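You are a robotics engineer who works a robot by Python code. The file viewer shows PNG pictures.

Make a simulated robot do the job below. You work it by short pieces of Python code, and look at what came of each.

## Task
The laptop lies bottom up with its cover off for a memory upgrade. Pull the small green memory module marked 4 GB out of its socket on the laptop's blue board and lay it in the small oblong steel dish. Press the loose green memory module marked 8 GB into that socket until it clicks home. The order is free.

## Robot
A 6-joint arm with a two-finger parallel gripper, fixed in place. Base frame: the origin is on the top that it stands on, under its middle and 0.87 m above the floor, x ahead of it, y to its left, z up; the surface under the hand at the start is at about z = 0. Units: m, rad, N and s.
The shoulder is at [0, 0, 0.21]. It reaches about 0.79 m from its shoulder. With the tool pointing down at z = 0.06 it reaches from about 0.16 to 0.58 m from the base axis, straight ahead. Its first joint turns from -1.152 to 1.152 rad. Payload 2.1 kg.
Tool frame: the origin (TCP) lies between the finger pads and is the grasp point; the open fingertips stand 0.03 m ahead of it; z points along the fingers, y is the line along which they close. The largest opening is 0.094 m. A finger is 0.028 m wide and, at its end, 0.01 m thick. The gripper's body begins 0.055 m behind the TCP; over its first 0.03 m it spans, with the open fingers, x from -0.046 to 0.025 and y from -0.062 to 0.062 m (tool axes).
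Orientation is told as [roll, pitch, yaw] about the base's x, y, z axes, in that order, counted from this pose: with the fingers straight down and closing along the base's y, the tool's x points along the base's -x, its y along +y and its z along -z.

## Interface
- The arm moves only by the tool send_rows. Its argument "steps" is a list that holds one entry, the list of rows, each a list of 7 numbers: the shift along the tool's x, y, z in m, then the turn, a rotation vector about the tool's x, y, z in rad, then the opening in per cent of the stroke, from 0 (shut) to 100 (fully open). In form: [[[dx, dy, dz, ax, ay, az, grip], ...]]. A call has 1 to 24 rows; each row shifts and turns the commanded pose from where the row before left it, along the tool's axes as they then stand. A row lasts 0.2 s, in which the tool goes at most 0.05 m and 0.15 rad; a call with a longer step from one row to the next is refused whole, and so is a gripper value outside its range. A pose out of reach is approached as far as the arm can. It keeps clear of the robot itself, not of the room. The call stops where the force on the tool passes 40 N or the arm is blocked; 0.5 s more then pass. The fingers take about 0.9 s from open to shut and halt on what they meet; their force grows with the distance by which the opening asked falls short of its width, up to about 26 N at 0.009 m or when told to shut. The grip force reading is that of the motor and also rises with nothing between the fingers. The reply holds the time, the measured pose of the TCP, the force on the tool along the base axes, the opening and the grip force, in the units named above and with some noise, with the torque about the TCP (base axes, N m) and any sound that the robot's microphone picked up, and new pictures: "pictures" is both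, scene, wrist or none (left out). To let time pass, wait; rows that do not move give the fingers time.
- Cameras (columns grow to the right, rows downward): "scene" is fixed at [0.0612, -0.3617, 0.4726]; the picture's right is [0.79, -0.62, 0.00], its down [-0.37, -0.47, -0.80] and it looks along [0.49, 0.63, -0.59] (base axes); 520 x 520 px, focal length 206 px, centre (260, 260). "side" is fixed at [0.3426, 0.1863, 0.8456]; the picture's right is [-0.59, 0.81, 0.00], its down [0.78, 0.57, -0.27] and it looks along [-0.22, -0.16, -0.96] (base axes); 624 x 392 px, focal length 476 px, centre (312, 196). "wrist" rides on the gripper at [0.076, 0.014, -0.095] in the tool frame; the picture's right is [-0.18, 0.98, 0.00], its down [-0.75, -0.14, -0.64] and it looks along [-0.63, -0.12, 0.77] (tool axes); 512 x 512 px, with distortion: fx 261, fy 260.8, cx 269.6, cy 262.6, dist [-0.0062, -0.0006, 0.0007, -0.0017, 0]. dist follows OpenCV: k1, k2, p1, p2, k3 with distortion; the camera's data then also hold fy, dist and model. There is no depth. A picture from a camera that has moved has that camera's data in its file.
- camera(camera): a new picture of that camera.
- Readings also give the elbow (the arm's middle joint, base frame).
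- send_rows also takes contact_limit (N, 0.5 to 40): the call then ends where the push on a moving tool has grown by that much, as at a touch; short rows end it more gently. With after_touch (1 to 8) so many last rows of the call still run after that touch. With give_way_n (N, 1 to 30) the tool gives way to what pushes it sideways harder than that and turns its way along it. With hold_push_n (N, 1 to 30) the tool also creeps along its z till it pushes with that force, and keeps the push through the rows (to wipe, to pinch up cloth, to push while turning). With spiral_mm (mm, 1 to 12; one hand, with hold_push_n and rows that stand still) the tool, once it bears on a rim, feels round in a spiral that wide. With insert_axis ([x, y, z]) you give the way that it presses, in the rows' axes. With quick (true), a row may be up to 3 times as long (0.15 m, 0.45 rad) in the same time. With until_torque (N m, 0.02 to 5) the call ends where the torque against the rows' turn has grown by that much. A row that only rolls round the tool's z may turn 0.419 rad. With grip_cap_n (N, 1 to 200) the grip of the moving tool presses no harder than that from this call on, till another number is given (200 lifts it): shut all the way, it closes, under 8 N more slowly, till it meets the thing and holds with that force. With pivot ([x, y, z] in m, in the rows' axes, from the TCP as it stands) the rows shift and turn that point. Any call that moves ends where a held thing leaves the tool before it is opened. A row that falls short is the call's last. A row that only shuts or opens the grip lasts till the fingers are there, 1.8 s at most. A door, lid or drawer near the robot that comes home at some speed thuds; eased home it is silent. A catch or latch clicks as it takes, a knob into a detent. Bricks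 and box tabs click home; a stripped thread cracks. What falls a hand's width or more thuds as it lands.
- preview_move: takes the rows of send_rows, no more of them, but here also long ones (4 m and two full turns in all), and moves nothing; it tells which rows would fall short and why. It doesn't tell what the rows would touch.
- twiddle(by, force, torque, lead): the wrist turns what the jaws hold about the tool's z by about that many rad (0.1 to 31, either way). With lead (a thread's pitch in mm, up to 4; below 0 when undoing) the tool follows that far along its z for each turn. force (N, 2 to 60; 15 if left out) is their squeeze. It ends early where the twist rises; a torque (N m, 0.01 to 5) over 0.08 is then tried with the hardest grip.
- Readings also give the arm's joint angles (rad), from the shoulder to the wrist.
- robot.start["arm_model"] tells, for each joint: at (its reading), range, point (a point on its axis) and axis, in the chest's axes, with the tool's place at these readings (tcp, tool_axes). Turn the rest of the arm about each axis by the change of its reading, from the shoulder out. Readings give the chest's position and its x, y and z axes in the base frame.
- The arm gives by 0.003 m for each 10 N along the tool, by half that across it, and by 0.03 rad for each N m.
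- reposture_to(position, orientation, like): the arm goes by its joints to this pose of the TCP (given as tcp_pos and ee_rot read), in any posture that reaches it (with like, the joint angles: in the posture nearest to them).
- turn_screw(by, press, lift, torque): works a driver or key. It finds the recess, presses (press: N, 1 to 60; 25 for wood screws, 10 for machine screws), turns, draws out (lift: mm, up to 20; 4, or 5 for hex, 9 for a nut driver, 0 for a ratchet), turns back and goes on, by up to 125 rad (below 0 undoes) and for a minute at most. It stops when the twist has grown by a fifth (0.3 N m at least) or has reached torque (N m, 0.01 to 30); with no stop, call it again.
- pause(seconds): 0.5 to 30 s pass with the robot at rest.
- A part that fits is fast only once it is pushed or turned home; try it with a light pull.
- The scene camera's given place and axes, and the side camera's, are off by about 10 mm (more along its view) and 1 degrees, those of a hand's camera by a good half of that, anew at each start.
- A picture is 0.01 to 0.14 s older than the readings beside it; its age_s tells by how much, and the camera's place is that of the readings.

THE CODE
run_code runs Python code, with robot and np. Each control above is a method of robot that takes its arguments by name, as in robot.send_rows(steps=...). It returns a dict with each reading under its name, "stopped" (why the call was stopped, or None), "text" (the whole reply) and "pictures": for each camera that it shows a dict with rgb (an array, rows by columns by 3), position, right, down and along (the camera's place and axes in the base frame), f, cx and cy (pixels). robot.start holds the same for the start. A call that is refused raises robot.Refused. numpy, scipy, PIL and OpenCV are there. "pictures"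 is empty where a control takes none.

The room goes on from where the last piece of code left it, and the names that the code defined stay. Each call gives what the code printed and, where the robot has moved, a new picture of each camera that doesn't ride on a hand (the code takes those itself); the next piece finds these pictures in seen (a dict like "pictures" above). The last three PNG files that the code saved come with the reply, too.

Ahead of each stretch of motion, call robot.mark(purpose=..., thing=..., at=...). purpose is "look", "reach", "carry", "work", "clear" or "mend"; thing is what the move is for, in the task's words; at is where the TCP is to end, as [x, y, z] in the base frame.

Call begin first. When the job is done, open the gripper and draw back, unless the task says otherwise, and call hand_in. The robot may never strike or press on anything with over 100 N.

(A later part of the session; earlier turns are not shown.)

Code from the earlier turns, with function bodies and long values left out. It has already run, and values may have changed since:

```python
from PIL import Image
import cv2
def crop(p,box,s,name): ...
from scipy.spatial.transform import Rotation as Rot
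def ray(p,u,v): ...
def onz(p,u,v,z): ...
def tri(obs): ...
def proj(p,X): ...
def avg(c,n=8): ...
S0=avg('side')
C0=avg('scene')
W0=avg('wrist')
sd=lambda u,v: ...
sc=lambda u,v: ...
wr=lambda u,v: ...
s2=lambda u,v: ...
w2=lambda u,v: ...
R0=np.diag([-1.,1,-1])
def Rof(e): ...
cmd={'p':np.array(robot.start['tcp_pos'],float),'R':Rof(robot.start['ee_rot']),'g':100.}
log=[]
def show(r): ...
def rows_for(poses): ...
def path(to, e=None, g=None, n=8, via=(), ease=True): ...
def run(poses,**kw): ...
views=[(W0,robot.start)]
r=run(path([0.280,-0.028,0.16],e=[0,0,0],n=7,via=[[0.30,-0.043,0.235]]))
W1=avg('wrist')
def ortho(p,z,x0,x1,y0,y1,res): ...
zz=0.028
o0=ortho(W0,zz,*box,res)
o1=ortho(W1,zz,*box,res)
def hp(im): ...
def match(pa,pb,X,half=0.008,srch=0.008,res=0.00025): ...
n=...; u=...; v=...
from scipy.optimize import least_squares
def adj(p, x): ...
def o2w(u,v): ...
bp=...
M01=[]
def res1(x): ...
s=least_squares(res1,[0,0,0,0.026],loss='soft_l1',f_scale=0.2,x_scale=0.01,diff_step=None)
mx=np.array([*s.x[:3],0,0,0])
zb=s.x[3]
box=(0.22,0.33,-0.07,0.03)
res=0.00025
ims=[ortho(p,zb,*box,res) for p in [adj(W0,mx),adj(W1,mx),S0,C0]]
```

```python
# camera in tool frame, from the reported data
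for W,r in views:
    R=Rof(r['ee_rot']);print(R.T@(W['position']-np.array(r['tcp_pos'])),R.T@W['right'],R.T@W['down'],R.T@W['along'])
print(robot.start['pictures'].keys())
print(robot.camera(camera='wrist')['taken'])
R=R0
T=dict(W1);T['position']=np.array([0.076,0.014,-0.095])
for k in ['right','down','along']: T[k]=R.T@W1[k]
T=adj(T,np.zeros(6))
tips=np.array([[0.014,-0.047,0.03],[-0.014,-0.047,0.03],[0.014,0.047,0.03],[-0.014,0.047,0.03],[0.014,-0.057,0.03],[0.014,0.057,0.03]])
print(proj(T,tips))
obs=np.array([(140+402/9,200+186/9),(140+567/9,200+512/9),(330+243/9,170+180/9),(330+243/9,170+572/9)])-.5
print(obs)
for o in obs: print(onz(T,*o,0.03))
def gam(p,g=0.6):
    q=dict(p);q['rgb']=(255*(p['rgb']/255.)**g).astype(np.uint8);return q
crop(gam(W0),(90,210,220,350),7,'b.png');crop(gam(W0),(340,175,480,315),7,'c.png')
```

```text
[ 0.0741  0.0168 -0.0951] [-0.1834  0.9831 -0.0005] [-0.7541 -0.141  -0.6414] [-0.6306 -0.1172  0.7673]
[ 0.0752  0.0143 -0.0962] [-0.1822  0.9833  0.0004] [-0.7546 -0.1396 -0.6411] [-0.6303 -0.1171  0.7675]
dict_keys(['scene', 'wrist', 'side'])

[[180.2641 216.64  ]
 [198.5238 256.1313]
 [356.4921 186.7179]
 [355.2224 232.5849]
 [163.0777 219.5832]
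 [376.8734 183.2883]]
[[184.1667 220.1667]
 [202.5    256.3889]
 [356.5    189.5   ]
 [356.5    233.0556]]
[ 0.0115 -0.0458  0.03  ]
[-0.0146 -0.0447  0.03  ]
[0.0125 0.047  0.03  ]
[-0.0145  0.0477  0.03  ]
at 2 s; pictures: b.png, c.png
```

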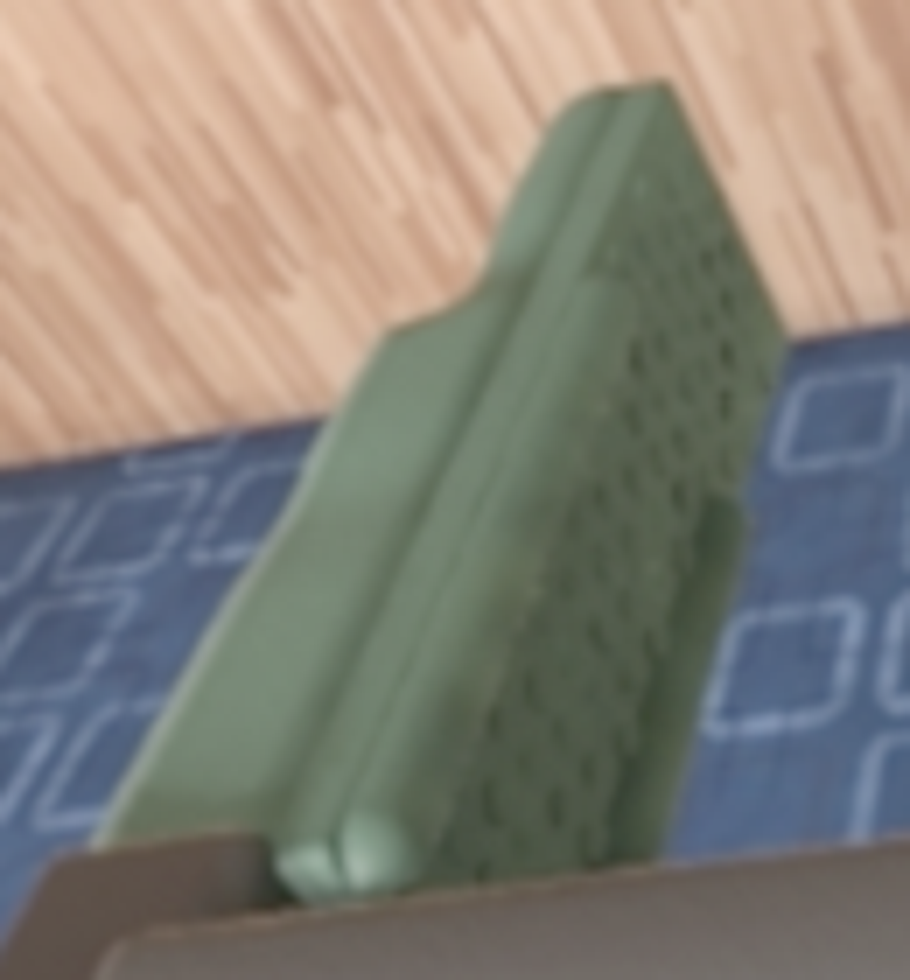

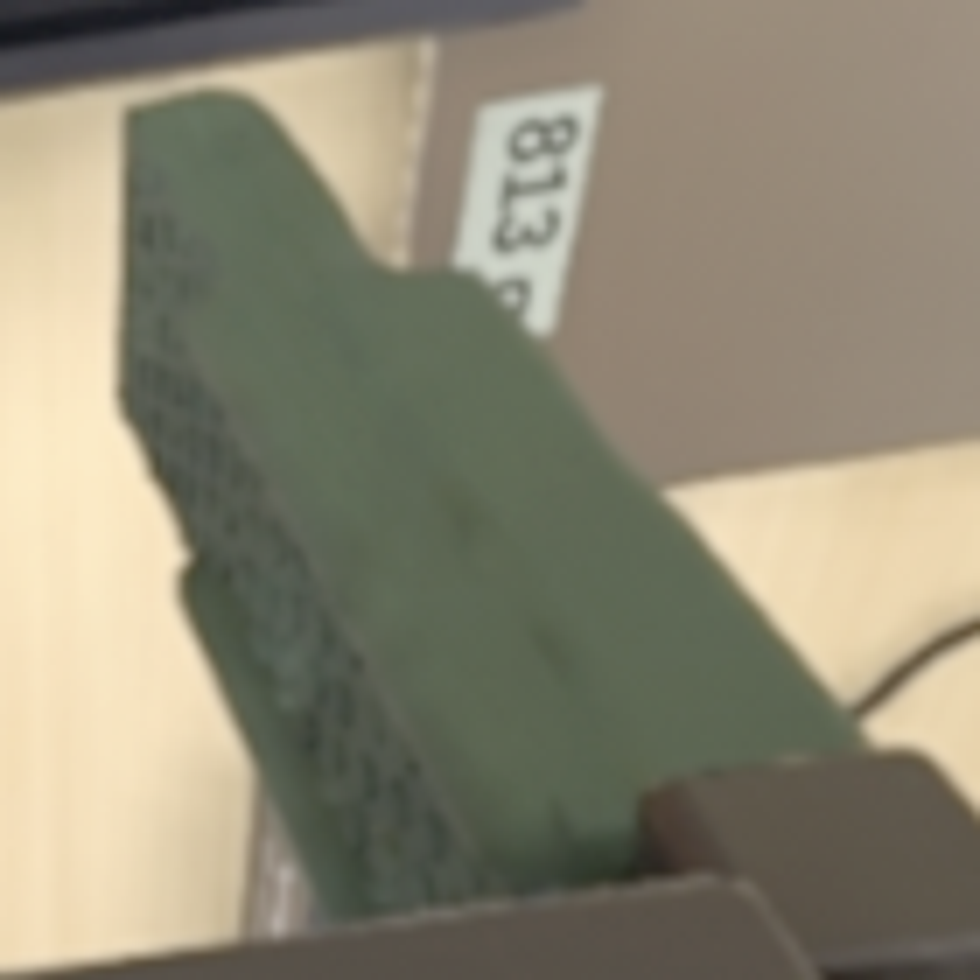

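```python
print(robot.start['pictures']['wrist']['position'],W0['position'])
from scipy.ndimage import map_coordinates
def edge(p,a,b,fn,w=2.5,n=25,sign=0,trim=0.12):
    # subpixel points of an edge between pixels a and b, on channel fn(rgb)
    g=fn(p['rgb'].astype(float));a=np.array(a,float);b=np.array(b,float);d=(b-a)/np.linalg.norm(b-a);nn=np.array([-d[1],d[0]])
    ts=np.arange(-w,w+1e-6,0.1);out=[]
    for s in np.linspace(trim,1-trim,n):
        c=a+(b-a)*s;q=c[None]+ts[:,None]*nn
        v=map_coordinates(g,[q[:,1],q[:,0]],order=3);dv=np.gradient(v)
        dv=np.abs(dv) if sign==0 else np.clip(dv*sign,0,None)
        k=dv.argmax();lo=k;hi=k
        while lo>0 and dv[lo-1]>0.5*dv[k]: lo-=1
        while hi<len(ts)-1 and dv[hi+1]>0.5*dv[k]: hi+=1
        ww=dv[lo:hi+1]-0.5*dv[k]+1e-9;out.append(c+nn*(ts[lo:hi+1]@ww)/ww.sum())
    return np.array(out)
def line(pts):
    vx,vy,x,y=cv2.fitLine(pts.astype(np.float32),cv2.DIST_HUBER,0.2,0.01,0.01).ravel();return np.cross([x,y,1],[x+vx,y+vy,1])
def quad(p,c,fn,**k):
    L=[line(edge(p,c[i],c[(i+1)%4],fn,**k)) for i in range(4)]
    o=[np.cross(L[i-1],L[i]) for i in range(4)];return np.array([x[:2]/x[2] for x in o])
green=lambda a:a[...,1]-a[...,2]
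lum=lambda a:a.mean(2)
c=np.array([(280,188),(584,132),(674,780),(420,828)])/8+[210,93]-.5
q1=quad(W1,c,green);print(q1)
c=np.array([(376,357),(509,334),(566,668),(445,690)])/8+[210,93]-.5
l1=quad(W1,c,lum)
tipobs=np.array([(90+668/7,210+79/7),(90+788/7,210+340/7),(340+126/7,175+107/7),(340+117/7,175+400/7)])-.5
def res2(x):
    m=x[:6];a=adj(adj(W1,x[8:14]),m);b=adj(adj(W0,x[14:20]),m);w=x[7]
    tp=np.array([[w,-0.047,0.03],[-w,-0.047,0.03],[w,0.047,0.03],[-w,0.047,0.03]])
    return np.concatenate([(proj(b,onz(a,*k[0],x[6]))[0]-k[1])/0.2 for k in M01]+[((proj(adj(T,m),tp)-tipobs)/0.5).ravel(),m[:3]/0.007,m[3:]/0.004,x[8:11]/0.002,x[14:17]/0.002,x[11:14]/0.0008,x[17:20]/0.0008])
x0=np.zeros(20);x0[6]=0.026;x0[7]=0.0135
s=least_squares(res2,x0,loss='soft_l1',x_scale=0.01);print(s.x,np.std(s.fun));print(np.sqrt(np.diag(np.linalg.inv(s.jac.T@s.jac))))
mx=s.x[:6];zb=s.x[6];A1=adj(adj(W1,s.x[8:14]),mx);A0=adj(adj(W0,s.x[14:20]),mx)
for n,(u,v) in dict(txt=(475,600),bar=(450,430),chipm=(515,740)).items():
    X=onz(A1,210+u/8-.5,93+v/8-.5,0.03); m=match(A1,A0,X,half=0.006);print(n,tri([(A1,*m[0]),(A0,*m[1])]))
for z in [zb+0.005,zb+0.0065]:
    Q=np.array([onz(A1,*u,z) for u in q1]);print(Q,Q.mean(0),np.linalg.norm(Q-np.roll(Q,-1,0),axis=1))
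print(np.array([onz(A1,*u,z) for u in l1]))
```

```text
[ 0.2837 -0.0693  0.3699] [ 0.2837 -0.0693  0.3699]
[[243.9929 116.1161]
 [282.5586 108.0228]
 [294.3607 190.914 ]
 [262.0635 196.4762]]
[ 0.0035 -0.0328  0.0046  0.0037 -0.0002 -0.0018  0.0232  0.0131  0.0015
 -0.0011 -0.0016 -0.0005 -0.0001 -0.     -0.0012  0.0001  0.001   0.0005
  0.0001  0.    ] 1.0078901442955635
[0.0034 0.0064 0.0031 0.001  0.0006 0.0006 0.0028 0.0003 0.0023 0.002
 0.0022 0.0009 0.0008 0.0007 0.0022 0.0018 0.0019 0.0009 0.0008 0.0007]
txt (array([ 0.2834, -0.0313,  0.0297]), [8.102921532986684e-06, 8.102921533056988e-06])
bar (array([ 0.2658, -0.0301,  0.0295]), [5.210963843635292e-05, 5.210963843630785e-05])
chipm (array([ 0.2998, -0.0301,  0.0296]), [4.4045211763938805e-05, 4.404521176397345e-05])
[[ 0.241  -0.042   0.0282]
 [ 0.2416 -0.0117  0.0282]
 [ 0.3097 -0.0129  0.0282]
 [ 0.3093 -0.0434  0.0282]] [ 0.2754 -0.0275  0.0282] [0.0303 0.0681 0.0305 0.0683]
[[ 0.2407 -0.0418  0.0297]
 [ 0.2414 -0.0117  0.0297]
 [ 0.309  -0.0128  0.0297]
 [ 0.3086 -0.0432  0.0297]] [ 0.2749 -0.0274  0.0297] [0.0301 0.0676 0.0303 0.0678]
[[ 0.2576 -0.0361  0.0297]
 [ 0.258  -0.0227  0.0297]
 [ 0.2927 -0.0232  0.0297]
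 [ 0.2923 -0.0367  0.0297]]
at 2 s; pictures: none, as the robot has not moved
```

```python
cmd['p']=np.array([0.2821,-0.0265,0.1597])
r=run(path([0.2752,-0.0268,0.082],e=[0,0,-0.010],g=45,n=6))
W2=avg('wrist');views.append((W2,r));print(W2['position'],W2['along'],W2['right'])
crop(W2,(0,0,512,512),2,'a.png')
crop(gam(W2,0.8),(190,125,360,295),6,'b.png')
```

```text
{'t': 3.8, 'tcp_pos': [0.2732, -0.0268, 0.0825], 'ee_rot': [0.002, 0.0, -0.009], 'force': [0.7, 0.8, 1.3], 'wrist_torque': [-0.02, 0.01, 0.0], 'grip_width': 0.042, 'grasp_force': 0.1, 'stopped': None}
   joint angles: [0.099, 0.012, 0.0, 2.384, 0.0, 1.569, -0.091]
   joints allow a turn about the tool's z of: [2.967, -2.793]
[ 0.1988 -0.0119  0.1761] [ 0.63   -0.1228 -0.7669] [0.1925 0.9813 0.0011]
at 4 s; pictures: scene, side, a.png, b.png
```

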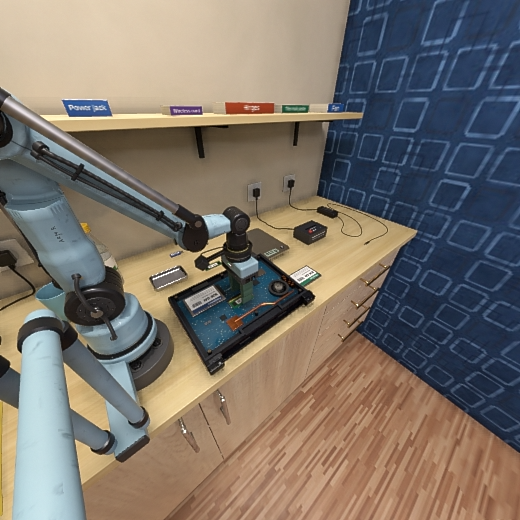

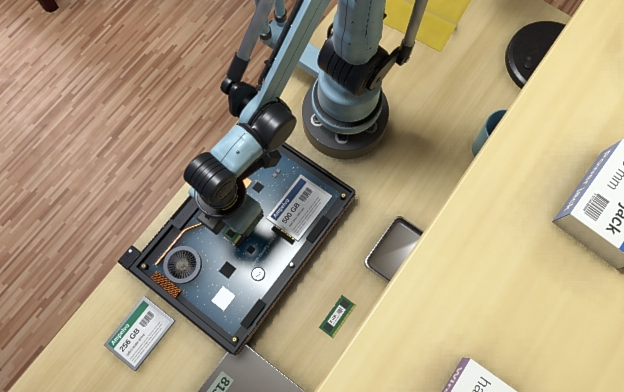

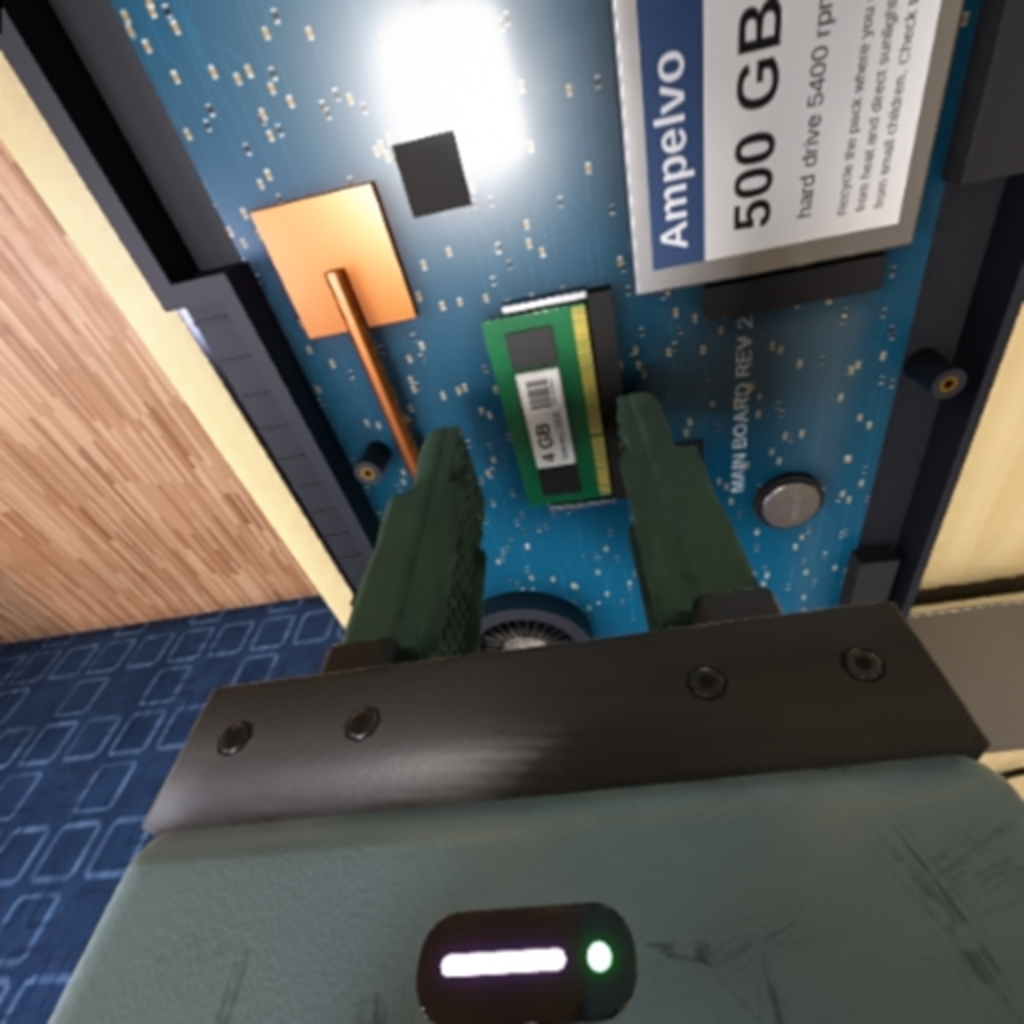

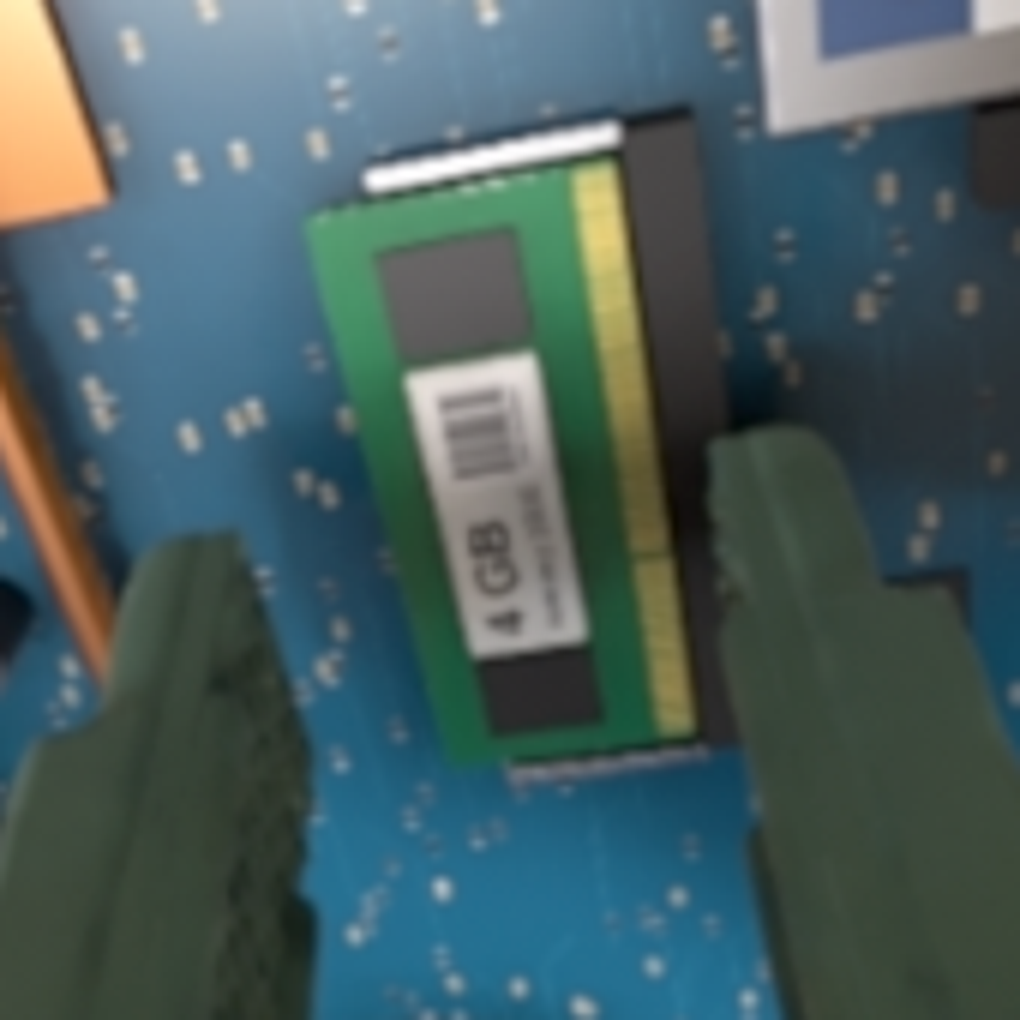

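```python
A2=adj(W2,mx)
c=np.array([(302,218),(616,156),(696,732),(449,772)])/6+[190,125]-.5
q2=quad(W2,c,green);print(q2)
c=np.array([(404,374),(535,350),(589,640),(474,659)])/6+[190,125]-.5
l2=quad(W2,c,lum)
M12=[]
for u,v in [(330,100),(290,100),(240,75),(275,140),(385,150),(530,230),(510,250),(590,165),(570,90),(450,302),(420,360),(460,390),(480,415),(490,475),(520,530),(600,550),(560,575),(640,350),(670,330),(745,350),(742,400),(738,460),(700,400),(800,400),(840,440),(850,350),(830,550),(780,560),(330,380),(310,35),(430,250),(565,210)]:
    X=onz(A2,u/2,v/2,zb);uu=proj(A1,X)[0]
    if uu[1]<12: continue
    m=match(A2,A1,X,half=0.005,srch=0.004)
    if m and m[2]>0.85: M12.append(m)
print(len(M12))
tip2=np.array([(236,531),(309,735),(708,439)])/6+[190,125]-.5
def onpl(p,u,z,tl):
    n=np.array([-tl[0],-tl[1],1]);d=ray(p,*u);o=np.array([0.275,-0.027,z]);return p['position']+d*(n@(o-p['position']))/(n@d)
def rect(c,yaw,L,Wd,tl=(0,0)):
    Rz=Rot.from_euler('z',yaw).as_matrix();o=np.array([[-L/2,-Wd/2,0],[-L/2,Wd/2,0],[L/2,Wd/2,0],[L/2,-Wd/2,0]])@Rz.T
    o[:,2]+=o[:,:2]@np.array(tl);return o+c
def res3(x,ts):
    m=x[:6];w=x[7];tl=x[8:10];V=[adj(adj(W,x[16+6*i:22+6*i]),m) for i,W in enumerate([W0,W1,W2])]
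    tp=np.array([[w,-0.047,0.03],[-w,-0.047,0.03],[w,0.047,0.03],[-w,0.047,0.03],[w,-0.0211,0.03],[-w,-0.0211,0.03],[w,0.0211,0.03]])
    Q=rect(x[10:13],x[13],x[14],x[15])
    pr=x[16:].reshape(-1,6)/np.array([.002]*3+[.0007]*3)
    return np.concatenate([(proj(V[0],onpl(V[1],k[0],x[6],tl))[0]-k[1])/0.2 for k in M01]+[(proj(V[1],onpl(V[2],k[0],x[6],tl))[0]-k[1])/0.2 for k in M12]+[(proj(V[1],onpl(V[2],a,x[12],tl))[0]-b)/0.2 for a,b in zip(l2,l1)]+[((proj(V[1],Q)-q1)/0.25).ravel(),((proj(V[2],Q)-q2)/0.25).ravel(),((proj(adj(T,m),tp)-np.vstack([tipobs,tip2]))/0.5).ravel(),m[:3]/0.012,m[3:]/0.005,pr.ravel(),tl/ts])
x0=np.zeros(34);x0[:6]=mx;x0[6]=zb;x0[7]=0.013;x0[10:16]=[0.275,-0.027,0.03,-0.01,0.0676,0.03]
for ts in [0.05,0.001]:
    s=least_squares(res3,x0,loss='soft_l1',x_scale=0.01,args=(ts,));print(ts,s.cost,len(s.fun));print(s.x[:16]);print(np.sqrt(np.diag(np.linalg.inv(s.jac.T@s.jac)))[:16]);print(s.x[16:].reshape(-1,6))
```

```text
[[239.5435 160.2975]
 [291.9799 150.8353]
 [305.9333 248.061 ]
 [264.5584 253.1851]]
17
0.05 42.33510186874835 148
[-0.0073 -0.0106  0.0103  0.0001 -0.0016 -0.0022  0.0208  0.0131  0.0164
  0.0275  0.2775 -0.0246  0.0275 -0.012   0.0685  0.0302]
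[0.0059 0.0079 0.0033 0.0013 0.0009 0.0006 0.0017 0.0002 0.0076 0.008
 0.0011 0.0008 0.0018 0.0055 0.0005 0.0003]
[[-0.0007  0.0001  0.0004  0.0001  0.0003 -0.    ]
 [ 0.0014  0.0003  0.0006  0.0003 -0.0005  0.0008]
 [-0.0007 -0.0008 -0.0011 -0.0005  0.0001 -0.0008]]
0.001 47.84963690023682 148
[ 0.0011 -0.0364  0.0039  0.0042 -0.0004 -0.0015  0.0208  0.0129  0.0002
  0.0003  0.2764 -0.027   0.0273 -0.0215  0.0682  0.0302]
[0.0033 0.0054 0.0031 0.0008 0.0005 0.0006 0.002  0.0002 0.001  0.001
 0.0011 0.0009 0.002  0.0051 0.0005 0.0003]
[[-0.002   0.0007  0.0022  0.0011  0.0004  0.0001]
 [ 0.0023 -0.0001  0.0001  0.0001 -0.0003  0.001 ]
 [-0.0001 -0.0016 -0.0023 -0.0023 -0.0001 -0.0013]]
at 4 s; pictures: none, as the robot has not moved
```

```python
e1=edge(W0,(125,341.5),(435,301.5),lum,w=3,n=80,trim=0.0)
e2=edge(W0,(100,413),(470,378.5),lum,w=4,n=80,trim=0.0)
im=cv2.resize(gam(W0)['rgb'],None,fx=2,fy=2)
for e in [e1,e2]:
    for u in e: cv2.circle(im,tuple(((u+.5)*2).astype(int).tolist()),1,(255,0,0),-1)
Image.fromarray(im).save('a.png')
def planen(p,pts):
    D=np.array([ray(p,*u) for u in pts]);w=np.ones(len(D))
    for i in range(20):
        n=np.linalg.svd(D*w[:,None])[2][-1];r=D@n*261;w=1/np.sqrt(1+(r/0.2)**2)
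    return n,np.median(np.abs(r))
for e in [e1,e2,np.array([tipobs[0],tipobs[2],tip2[0],tip2[2]]),np.array([tipobs[1],tipobs[3],tip2[1]])]:
    print(planen(T,e))
```

```text
(array([-0.6104,  0.0162, -0.7919]), np.float64(0.2010967649266885))
(array([ 0.3942, -0.006 ,  0.919 ]), np.float64(0.4104228689671332))
(array([ 0.8895, -0.0115,  0.4568]), np.float64(0.07297554147098775))
(array([ 0.8104, -0.0209,  0.5855]), np.float64(0.007127648484620271))
at 4 s; pictures: a.png
```

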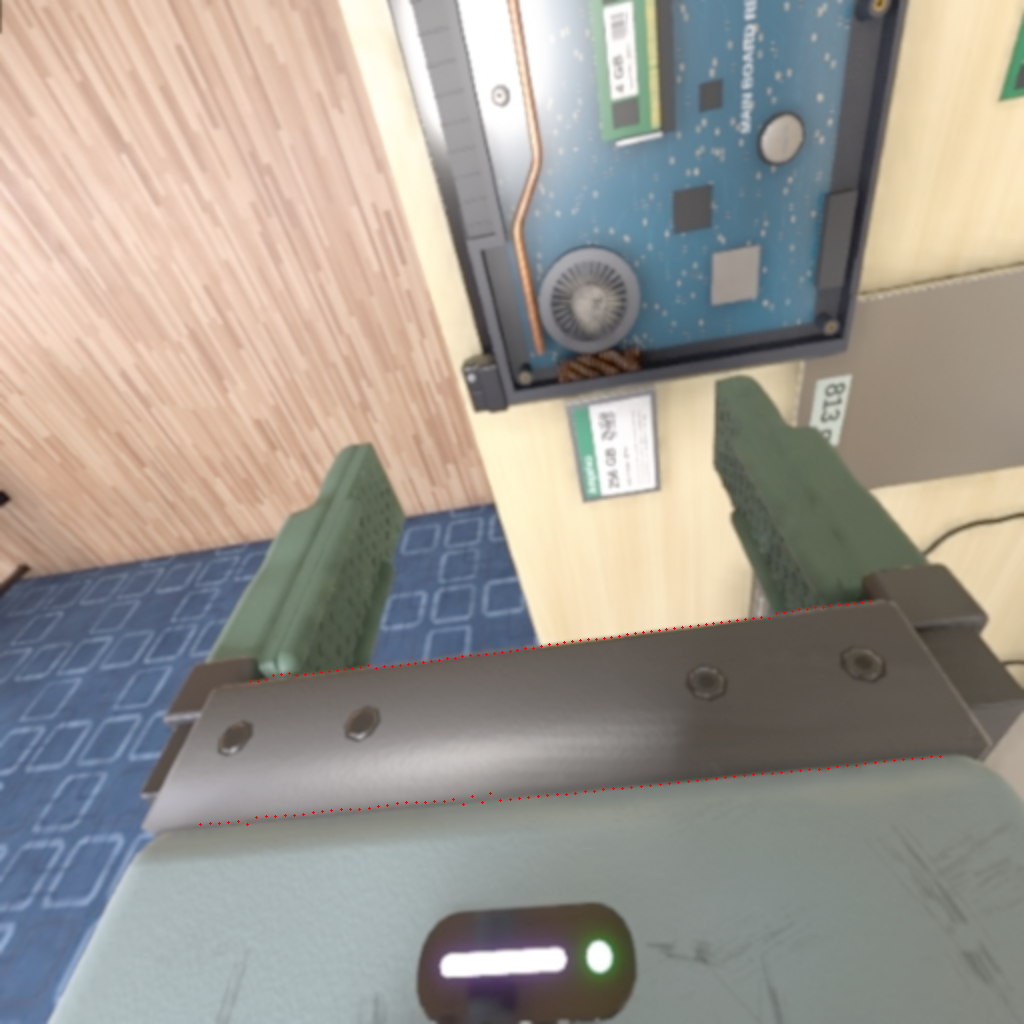

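```python
rb=lambda a:a[...,0]-a[...,2]
m1=np.array([-0.0073,-0.0106,0.0103,0.0001,-0.0016,-0.0022])
def ln(W,a,b,fn=lum,w=3):
    e=edge(W,np.array(a)/2-.5,np.array(b)/2-.5,fn,w=w,n=60,trim=0.03);return e
LL={'W0 wall y':(W0,np.vstack([ln(W0,(35,578),(265,541)),ln(W0,(410,515),(488,503))])),
'W1 wall y':(W1,ln(W1,(10,618),(240,588))),
'W2 wall y':(W2,ln(W2,(5,641),(315,597))),
'W0 table x':(W0,ln(W0,(497,510),(538,640))),
'W0 table x2':(W0,ln(W0,(338,5),(490,490),lambda a:a[...,1]-a[...,2])),
'W0 lap x+':(W0,ln(W0,(906,10),(860,285))),
'W0 lap x-':(W0,ln(W0,(390,10),(480,345))),
'W0 lap y':(W0,ln(W0,(660,382),(800,360))),
'W1 lap x+':(W1,ln(W1,(915,10),(836,435))),
'W1 lap x-':(W1,ln(W1,(158,10),(355,435))),
'W2 hdd y':(W2,ln(W2,(640,294),(908,244))),
'W2 hdd x':(W2,ln(W2,(613,5),(637,290))),
'W2 cu y':(W2,ln(W2,(255,210),(370,182))),
'W1 lap y':(W1,ln(W1,(430,618),(755,582))),
'W0 scale y':(W0,ln(W0,(880,487),(1020,467))),
}
for k,(W,e) in LL.items(): print(k,planen(adj(W,m1),e))
```

```text
W0 wall y (array([0.8046, 0.0003, 0.5938]), np.float64(0.05233174741673739))
W1 wall y (array([0.75  , 0.0028, 0.6615]), np.float64(0.06414868484088085))
W2 wall y (array([-0.7253, -0.003 , -0.6884]), np.float64(0.07036406950218949))
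W0 table x (array([ 0.0104,  0.9694, -0.2454]), np.float64(0.060366549878024485))
W0 table x2 (array([-0.0078, -0.9693,  0.2459]), np.float64(0.18898552420796622))
W0 lap x+ (array([-0.001 , -0.8899, -0.4562]), np.float64(0.028950696266077845))
W0 lap x- (array([ 0.0084,  0.9827, -0.1848]), np.float64(0.10441279832875602))
W0 lap y (array([ 0.8937, -0.0249,  0.448 ]), np.float64(0.055618827330855616))
W1 lap x+ (array([ 0.0002, -0.8865, -0.4628]), np.float64(0.04434889514199428))
W1 lap x- (array([-0.0166, -0.8933,  0.4492]), np.float64(0.043391768134948))
W2 hdd y (array([ 0.9515, -0.024 ,  0.3066]), np.float64(0.17619980765428983))
W2 hdd x (array([-0.0101, -0.9935, -0.1137]), np.float64(0.04889857288246738))
W2 cu y (array([ 0.9978, -0.0111,  0.0651]), np.float64(0.03443098364293656))
W1 lap y (array([ 0.6631, -0.0303,  0.7479]), np.float64(0.10666278670471449))
W0 scale y (array([0.7513, 0.0002, 0.66  ]), np.float64(0.05918687777373419))
at 4 s; pictures: none, as the robot has not moved
```

```python
from scipy.optimize import minimize
def plank(W,poly):
    p=adj(W,m1);g=cv2.GaussianBlur(W['rgb'].astype(np.float32).mean(2),(0,0),0.6);g=g-cv2.GaussianBlur(g,(0,0),4)
    mk=np.zeros((512,512),np.uint8);cv2.fillPoly(mk,[(np.array(poly)/2).astype(np.int32)],1);vv,uu=np.nonzero(mk)
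    K=np.array([[p['f'],0,p['cx']],[0,p['fy'],p['cy']],[0,0,1]])
    xy=cv2.undistortPoints(np.stack([uu,vv],1).astype(float)[:,None],K,p['dist'])[:,0]
    D=p['along']+xy[:,:1]*p['right']+xy[:,1:]*p['down'];val=g[vv,uu];best=[]
    tile=(vv//64)
    for c in np.arange(-0.04,0.04,0.002):
        for d in np.arange(-0.04,0.06,0.002):
            a=np.arctan2(D[:,1]-c*D[:,0],-(D[:,2]-d*D[:,0]));k=((a+2)/0.001).astype(int)+tile*4000
            sm=np.bincount(k,val);ct=np.bincount(k);best.append(((sm**2/np.maximum(ct,1)).sum(),c,d))
    return np.array(sorted(best)[-3:])
print(plank(W0,[(10,50),(325,10),(455,350),(440,420),(330,430),(240,520),(20,480)]))
print(plank(W1,[(10,60),(40,20),(320,470),(240,560),(20,590)]))
print(plank(W2,[(5,230),(300,580),(10,625)]))
crop(gam(C0,0.6),(160,280,260,380),9,'a.png');crop(gam(S0,0.6),(210,170,380,370),5,'b.png')
```

```text
[[2109307.9719       0.002       -0.01  ]
 [2109381.8927       0.004       -0.004 ]
 [2110379.6083       0.          -0.012 ]]
[[1099892.8266       0.002       -0.004 ]
 [1100911.4551      -0.002       -0.01  ]
 [1100911.7487      -0.012       -0.018 ]]
[[460792.2152     -0.028      -0.034 ]
 [461615.6834     -0.014      -0.02  ]
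 [462482.8697     -0.036      -0.028 ]]
at 4 s; pictures: a.png, b.png
```

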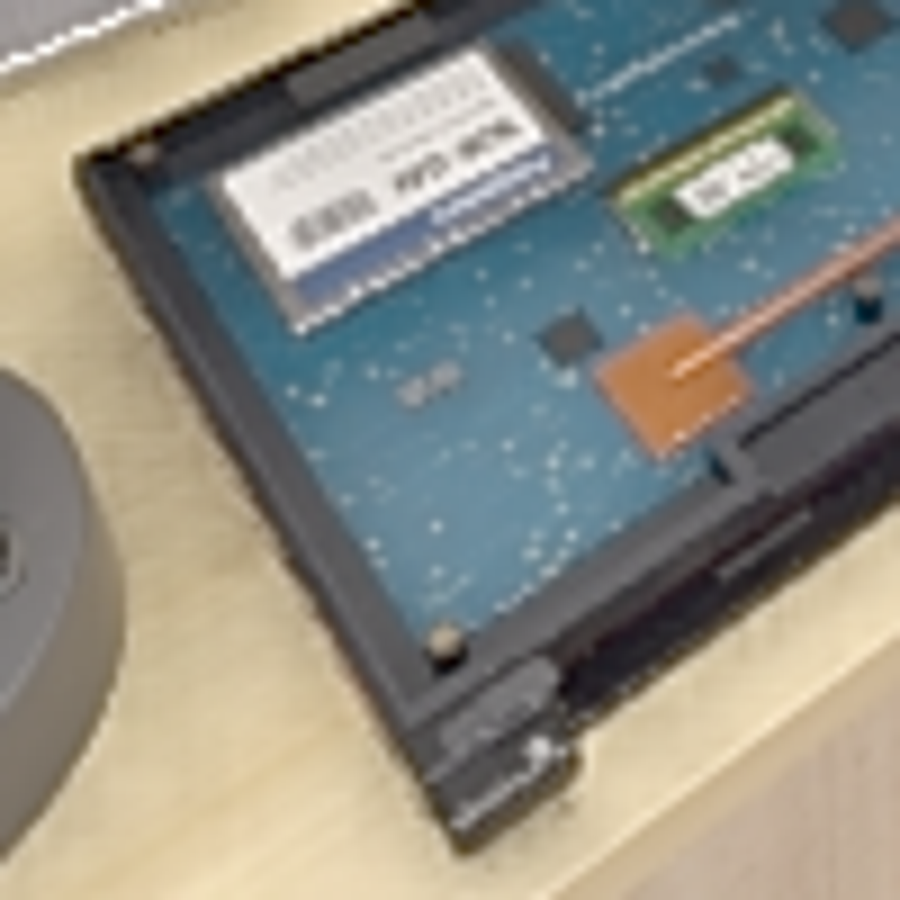

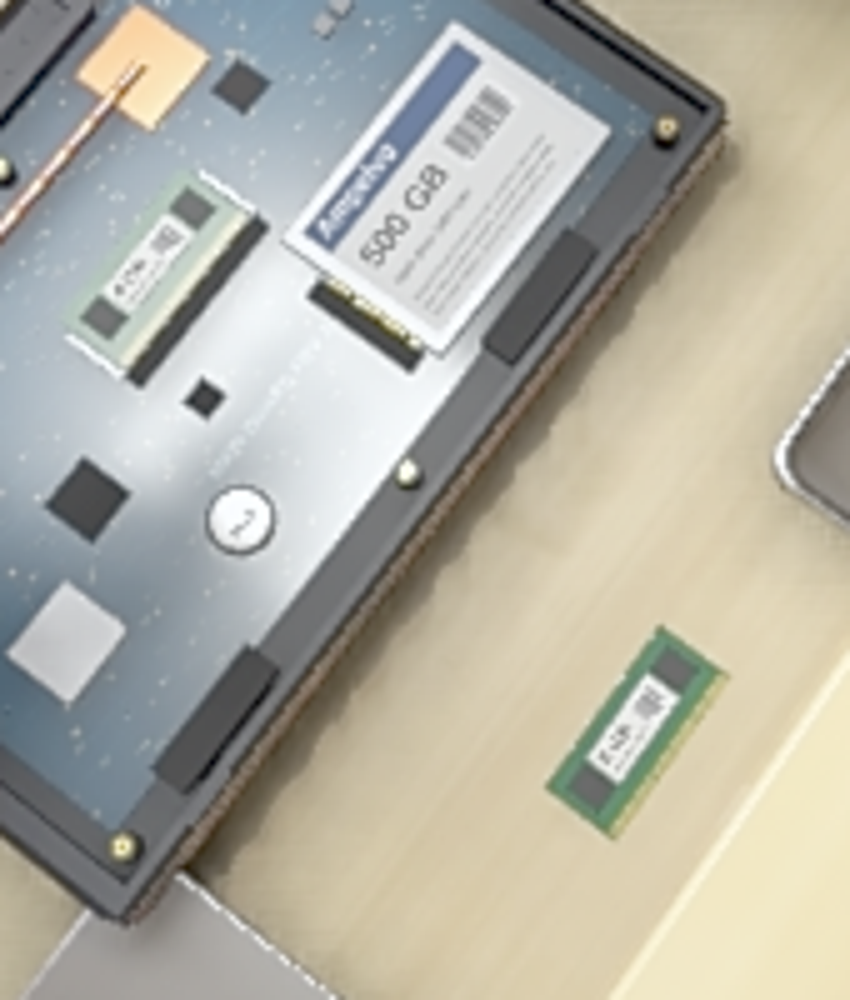

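```python
def ends(p,e):
    n,_=planen(p,e);o=[]
    for u in [e[0],e[-1]]:
        d=ray(p,*u);d=d-n*(n@d);o.append(proj(p,p['position']+d)[0])
    return o
LE={k:(['W0','W1','W2'].index(k[:2]),ends(adj(W,np.zeros(6)),e)) for k,(W,e) in LL.items()}
E1=ends(T,e1);E2=ends(T,e2)
def nrm(p,e): n=np.cross(ray(p,*e[0]),ray(p,*e[1]));return n/np.linalg.norm(n)
def res4(x):
    m=x[:6];V=[adj(adj(W,x[16+6*i:22+6*i]),m) for i,W in enumerate([W0,W1,W2])];ex=[]
    X=np.array([1,x[13],x[8]]);Y=np.array([-x[13],1,x[9]])
    for k,(i,e) in LE.items():
        if any(t in k for t in ['lap','hdd','cu']): ex.append(nrm(V[i],e)@(Y if k.endswith('y') else X)/0.003)
    Tm=adj(T,m);ex+=[nrm(Tm,E1)[1]/0.003,nrm(Tm,E2)[1]/0.004]
    return np.concatenate([res3(x,np.array([0.006,0.05])),ex,[(x[14]-0.0678)/0.0004,(x[15]-0.03)/0.0003]])
s=least_squares(res4,x0,loss='soft_l1',x_scale=0.01);print(s.cost,len(s.fun));print(s.x[:16]);print(np.sqrt(np.diag(np.linalg.inv(s.jac.T@s.jac)))[:16]);print(s.x[16:].reshape(-1,6))
X4=s.x.copy();mx=X4[:6];Tm=adj(T,mx);V=[adj(adj(W,X4[16+6*i:22+6*i]),mx) for i,W in enumerate([W0,W1,W2])]
def Mof(p): return np.stack([p['right'],p['down'],p['along']],1)
def toolof(p):
    R=Mof(p)@Mof(Tm).T;return p['position']-R@Tm['position'],Rot.from_matrix(R@R0.T).as_euler('xyz')
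for p in V: print(toolof(p))
print(cmd['p'])
for o in np.vstack([tipobs,tip2]): print(onz(Tm,*o,0.03))
```

```text
48.3034691532597 161
[ 0.0002 -0.0099  0.0128 -0.0001 -0.0006 -0.002   0.0224  0.0131  0.008
  0.0341  0.2761 -0.0242  0.0291 -0.0122  0.068   0.03  ]
[0.0053 0.0064 0.0029 0.001  0.0008 0.0006 0.0014 0.0002 0.0061 0.0053
 0.001  0.0007 0.0014 0.0055 0.0003 0.0002]
[[-0.0009 -0.0004 -0.0001  0.0001  0.0002  0.0004]
 [ 0.0014  0.0003  0.0008  0.0002 -0.0004  0.0003]
 [-0.0004 -0.0006 -0.0009 -0.0004  0.0002 -0.0019]]
(array([ 0.3602, -0.0833,  0.2748]), array([ 0.0003, -0.0014, -0.0013]))
(array([ 0.2822, -0.0257,  0.1593]), array([ 0.001 ,  0.0012, -0.0004]))
(array([ 0.2735, -0.0267,  0.0827]), array([ 0.0002,  0.0007, -0.0091]))
[ 0.2752 -0.0268  0.082 ]
[ 0.0132 -0.0468  0.03  ]
[-0.014  -0.0471  0.03  ]
[0.0128 0.0471 0.03  ]
[-0.0131  0.0467  0.03  ]
[ 0.013  -0.0215  0.03  ]
[-0.0105 -0.0211  0.03  ]
[0.0135 0.0215 0.03  ]
at 4 s; pictures: none, as the robot has not moved
```

```python
eS=[0.033,-0.003,-0.012]
ps=path([0.2774,-0.0251,0.0605],e=eS,g=39,n=6,via=[[0.2772,-0.0253,0.072]],ease=False)
zt=Rof(eS)[:,2]
ps+=[(ps[-1][0]+zt*0.0007*i,ps[-1][1],39) for i in range(1,15)]
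r=run(ps,contact_limit=3)
W3=avg('wrist');views.append((W3,r));print(toolof(adj(W3,mx)))
crop(gam(W3,0.8),(190,140,360,310),6,'b.png')
```

```text
{'t': 5.8, 'tcp_pos': [0.275, -0.0256, 0.0626], 'ee_rot': [0.029, 0.001, -0.007], 'force': [0.4, 0.1, 0.4], 'wrist_torque': [-0.01, -0.02, -0.03], 'grip_width': 0.0362, 'grasp_force': 0.0, 'stopped': "stopped in row 8: the force on the tool changed by as much as was asked; the commanded pose now lies on the row's line, as far along as the tool got"}
   joint angles: [0.113, 0.112, 0.0, 2.499, 0.03, 1.574, -0.106]
   joints allow a turn about the tool's z of: [2.967, -2.793]
   stopped in row 8: the force on the tool changed by as much as was asked; the commanded pose now lies on the row's line, as far along as the tool got
(array([ 0.2757, -0.0249,  0.0627]), array([ 0.0303, -0.0003, -0.0081]))
at 6 s; pictures: scene, side, b.png
```

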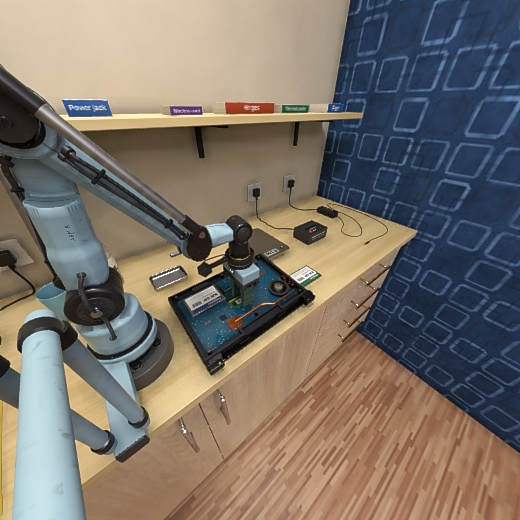

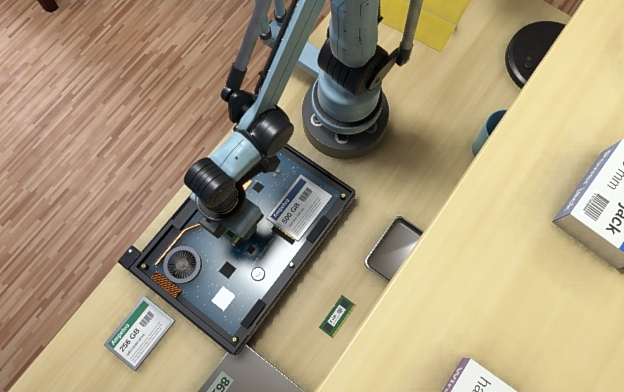

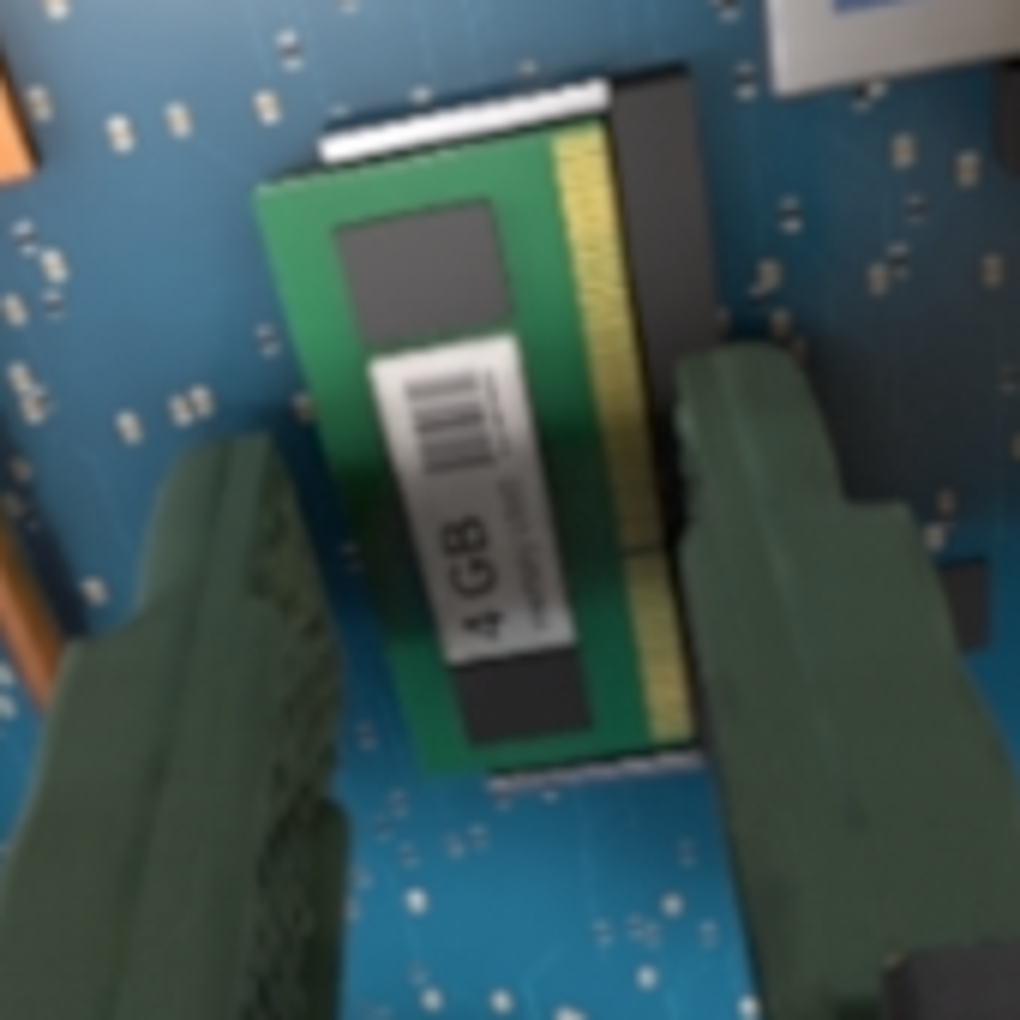

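```python
MOD=np.array([[-.034,-.015,0],[-.034,.015,0],[.034,.015,0],[.034,-.015,0]])
def modpose(q,l=None,LAB=None,prior=0.03):
    # module pose in the tool frame; x: rotvec (module axes), centre of the top face
    def f(x):
        R=R0@Rot.from_rotvec(x[:3]).as_matrix();o=[(proj(Tm,MOD@R.T+x[3:])-q).ravel()/0.2,x[:3]/prior]
        if l is not None: o.append((proj(Tm,LAB@R.T+x[3:])-l).ravel()/0.2)
        return np.concatenate(o)
    s=least_squares(f,[0,0,0,0,0,0.03],x_scale=0.01);return s.x,s.cost
c=np.array([(253,187),(604,121),(694,736),(425,779)])/6+[190,140]-.5
q3=quad(W3,c,green);print(q3)
c=np.array([(368,361),(514,333),(577,643),(448,664)])/6+[190,140]-.5
l3=quad(W3,c,lum)
for q in [q1,q2,q3]: print(modpose(q))
for o in np.array([(268,436),(344,660),(677,357)])/6+[190,140]-.5: print(onz(Tm,*o,0.03))
print(r['text'])
```

```text
[[230.9002 170.8085]
 [289.8315 159.5137]
 [305.067  263.8423]
 [260.3241 270.1089]]
(array([ 0.0075,  0.0078, -0.0125,  0.0061,  0.0014,  0.1294]), np.float64(0.9543783098964743))
(array([ 0.0567, -0.0006, -0.0022, -0.0025,  0.0025,  0.0535]), np.float64(3.024181463111155))
(array([ 0.0155, -0.0058, -0.0044, -0.0005,  0.0003,  0.0341]), np.float64(0.4082225759489658))
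[ 0.0129 -0.0185  0.03  ]
[-0.0131 -0.0182  0.03  ]
[0.0133 0.0188 0.03  ]
t: 5.8
tcp_pos: [0.275, -0.0256, 0.0626]
ee_rot: [0.029, 0.001, -0.007]
force: [0.4, 0.1, 0.4]
wrist_torque: [-0.01, -0.02, -0.03]
grip_width: 0.0362
grasp_force: 0.0
joint angles: [0.113, 0.112, 0.0, 2.499, 0.03, 1.574, -0.106]
elbow: [0.0297, -0.0031, 0.4565]
joints allow a turn about the tool's z of: [2.967, -2.793]
chest position: [0.0003, -0.0005, 0.2105]
chest axes: [[1.0, 0.0, 0.0], [0.0, 1.0, 0.0], [0.0, 0.0, 1.0]]
stopped in row 8: the force on the tool changed by as much as was asked; the commanded pose now lies on the row's line, as far along as the tool got
at 6 s; pictures: none, as the robot has not moved
```

```python
cmd['p']=np.array([0.2755,-0.0252,0.0626])
def tl_(d,n,g=None):
    d=cmd['R']@np.array(d,float);g=cmd['g'] if g is None else g
    return [(cmd['p']+d*i/n,cmd['R'],g) for i in range(1,n+1)]
r=run(tl_([-0.0004,0.0002,0.0105],14),contact_limit=5)
W4=avg('wrist');views.append((W4,r));print(toolof(adj(W4,mx)))
crop(gam(W4,0.8),(190,140,360,310),6,'b.png')
```

```text
{'t': 6.9, 'tcp_pos': [0.275, -0.0255, 0.0626], 'ee_rot': [0.029, 0.001, -0.007], 'force': [0.3, -0.6, 0.4], 'wrist_torque': [0.0, -0.01, -0.02], 'grip_width': 0.0362, 'grasp_force': 0.0, 'stopped': "stopped in row 3: the force on the tool changed by as much as was asked; the commanded pose now lies on the row's line, as far along as the tool got"}
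   joint angles: [0.113, 0.112, 0.0, 2.499, 0.03, 1.573, -0.106]
   joints allow a turn about the tool's z of: [2.967, -2.793]
   stopped in row 3: the force on the tool changed by as much as was asked; the commanded pose now lies on the row's line, as far along as the tool got
(array([ 0.2758, -0.0247,  0.0627]), array([ 0.0307, -0.0008, -0.0086]))
at 7 s; pictures: scene, side, b.png
```

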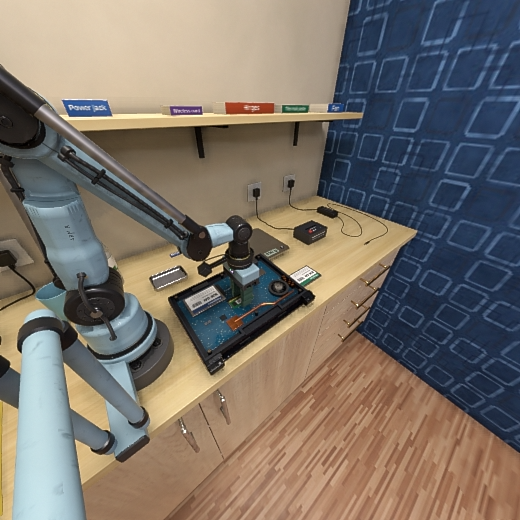

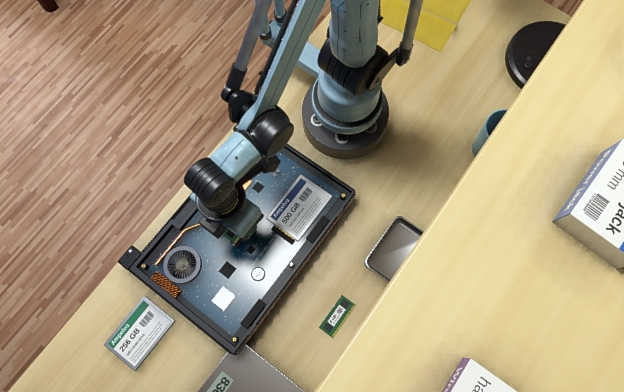

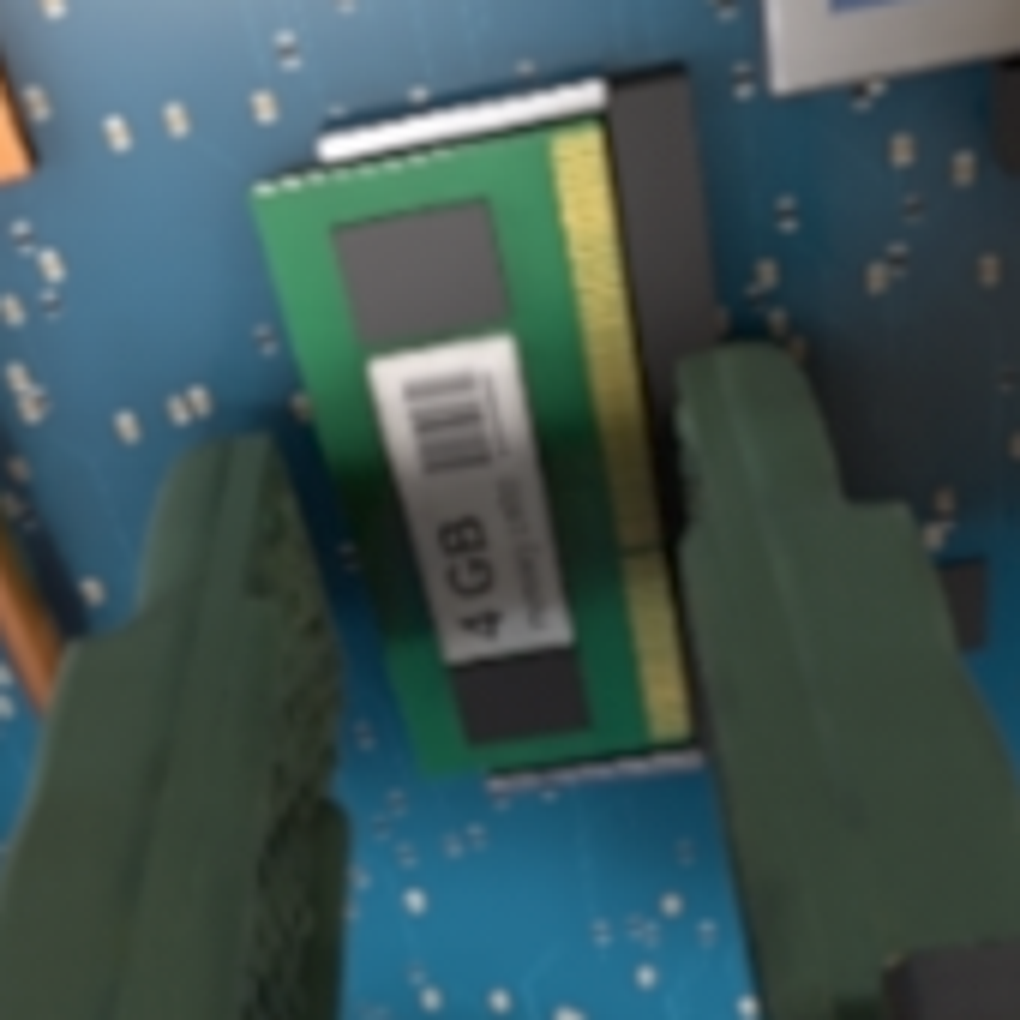

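```python
RM=Rot.from_euler('xyz',[X4[9],-X4[8],X4[13]]).as_matrix();CM=X4[10:13]
def inframe(p,R,c):
    q=dict(p);q['position']=R.T@(p['position']-c)
    for k in ['right','down','along']: q[k]=R.T@p[k]
    return q
F=[inframe(p,RM,CM) for p in V]
hb=X4[6]-X4[12];print(hb)
def register(p,ref,pts,half=0.005,srch=0.004,thr=0.7,it=2,pr=(0.01,0.005)):
    for k in range(it):
        ms=[(np.array(X),match(ref,p,X,half=half,srch=srch)) for X in pts];ms=[(X,m) for X,m in ms if m and m[2]>thr]
        XX=np.array([X for X,m in ms]);uu=np.array([m[1] for X,m in ms])
        s=least_squares(lambda x:np.concatenate([(proj(adj(p,x),XX)-uu).ravel()/0.2,x[:3]/pr[0],x[3:]/pr[1]]),np.zeros(6),loss='cauchy' if k else 'soft_l1',x_scale=0.01)
        p=adj(p,s.x);srch=0.002
    print('reg',len(ms),np.median(np.abs(s.fun[:-6]))*0.2);return p
bpts=[onz(F[2],*m[0],hb) for m in M12];bpts1=[onz(F[1],*m[0],hb) for m in M01]
mpts=[[0.009,-0.002,0],[-0.008,-0.002,0],[0.017,-0.002,0],[-0.017,-0.002,0]]
F3=register(inframe(adj(W3,mx),RM,CM),F[2],bpts+mpts)
print(F3['position'],inframe(adj(W3,mx),RM,CM)['position'])
FS=inframe(S0,RM,CM);FS['position']=FS['position']-(onz(FS,*s2(405,435)[1:],0)-[0,-0.002,0])
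FC=inframe(C0,RM,CM);FC['position']=FC['position']-(onz(FC,220+478/22-.5,280+437/22-.5,0)-[0,-0.002,0])
FS=register(FS,F[1],bpts+bpts1+mpts,half=0.01,thr=0.5,pr=(0.02,0.02));FC=register(FC,F[1],bpts+bpts1+mpts,half=0.01,thr=0.5,pr=(0.02,0.02))
def grid(im,box,res):
    im=im.copy()
    for x in [-.034,.034]:
        for y in [-.015,.015]: cv2.drawMarker(im,(int(round((y-box[2])/res)),int(round((x-box[0])/res))),(255,0,0),cv2.MARKER_CROSS,10,1)
    return im
box=(-0.045,0.045,-0.025,0.035);res=0.000125
ims=[grid(ortho(gam(p,0.7),0,*box,res),box,res) for p in [F[0],F[1],F[2],F3,FS,FC]]
Image.fromarray(np.hstack(ims[:3])).save('a.png');Image.fromarray(np.hstack(ims[3:])).save('b.png')
for p in [F[0],F[1],F[2],F3,FS,FC]: print(p['position'])
```

```text
-0.006770472829129046
reg 20 0.07213854109460272
[-0.077   0.0144  0.1306] [-0.0771  0.0147  0.1304]
reg 37 0.06875880453537775
reg 35 0.11929019363628868
[ 0.0095 -0.0331  0.343 ]
[-0.0698  0.0195  0.2265]
[-0.0791  0.0166  0.1499]
[-0.077   0.0144  0.1306]
[0.0788 0.2393 0.7883]
[-0.2024 -0.3255  0.4575]
at 7 s; pictures: a.png, b.png
```

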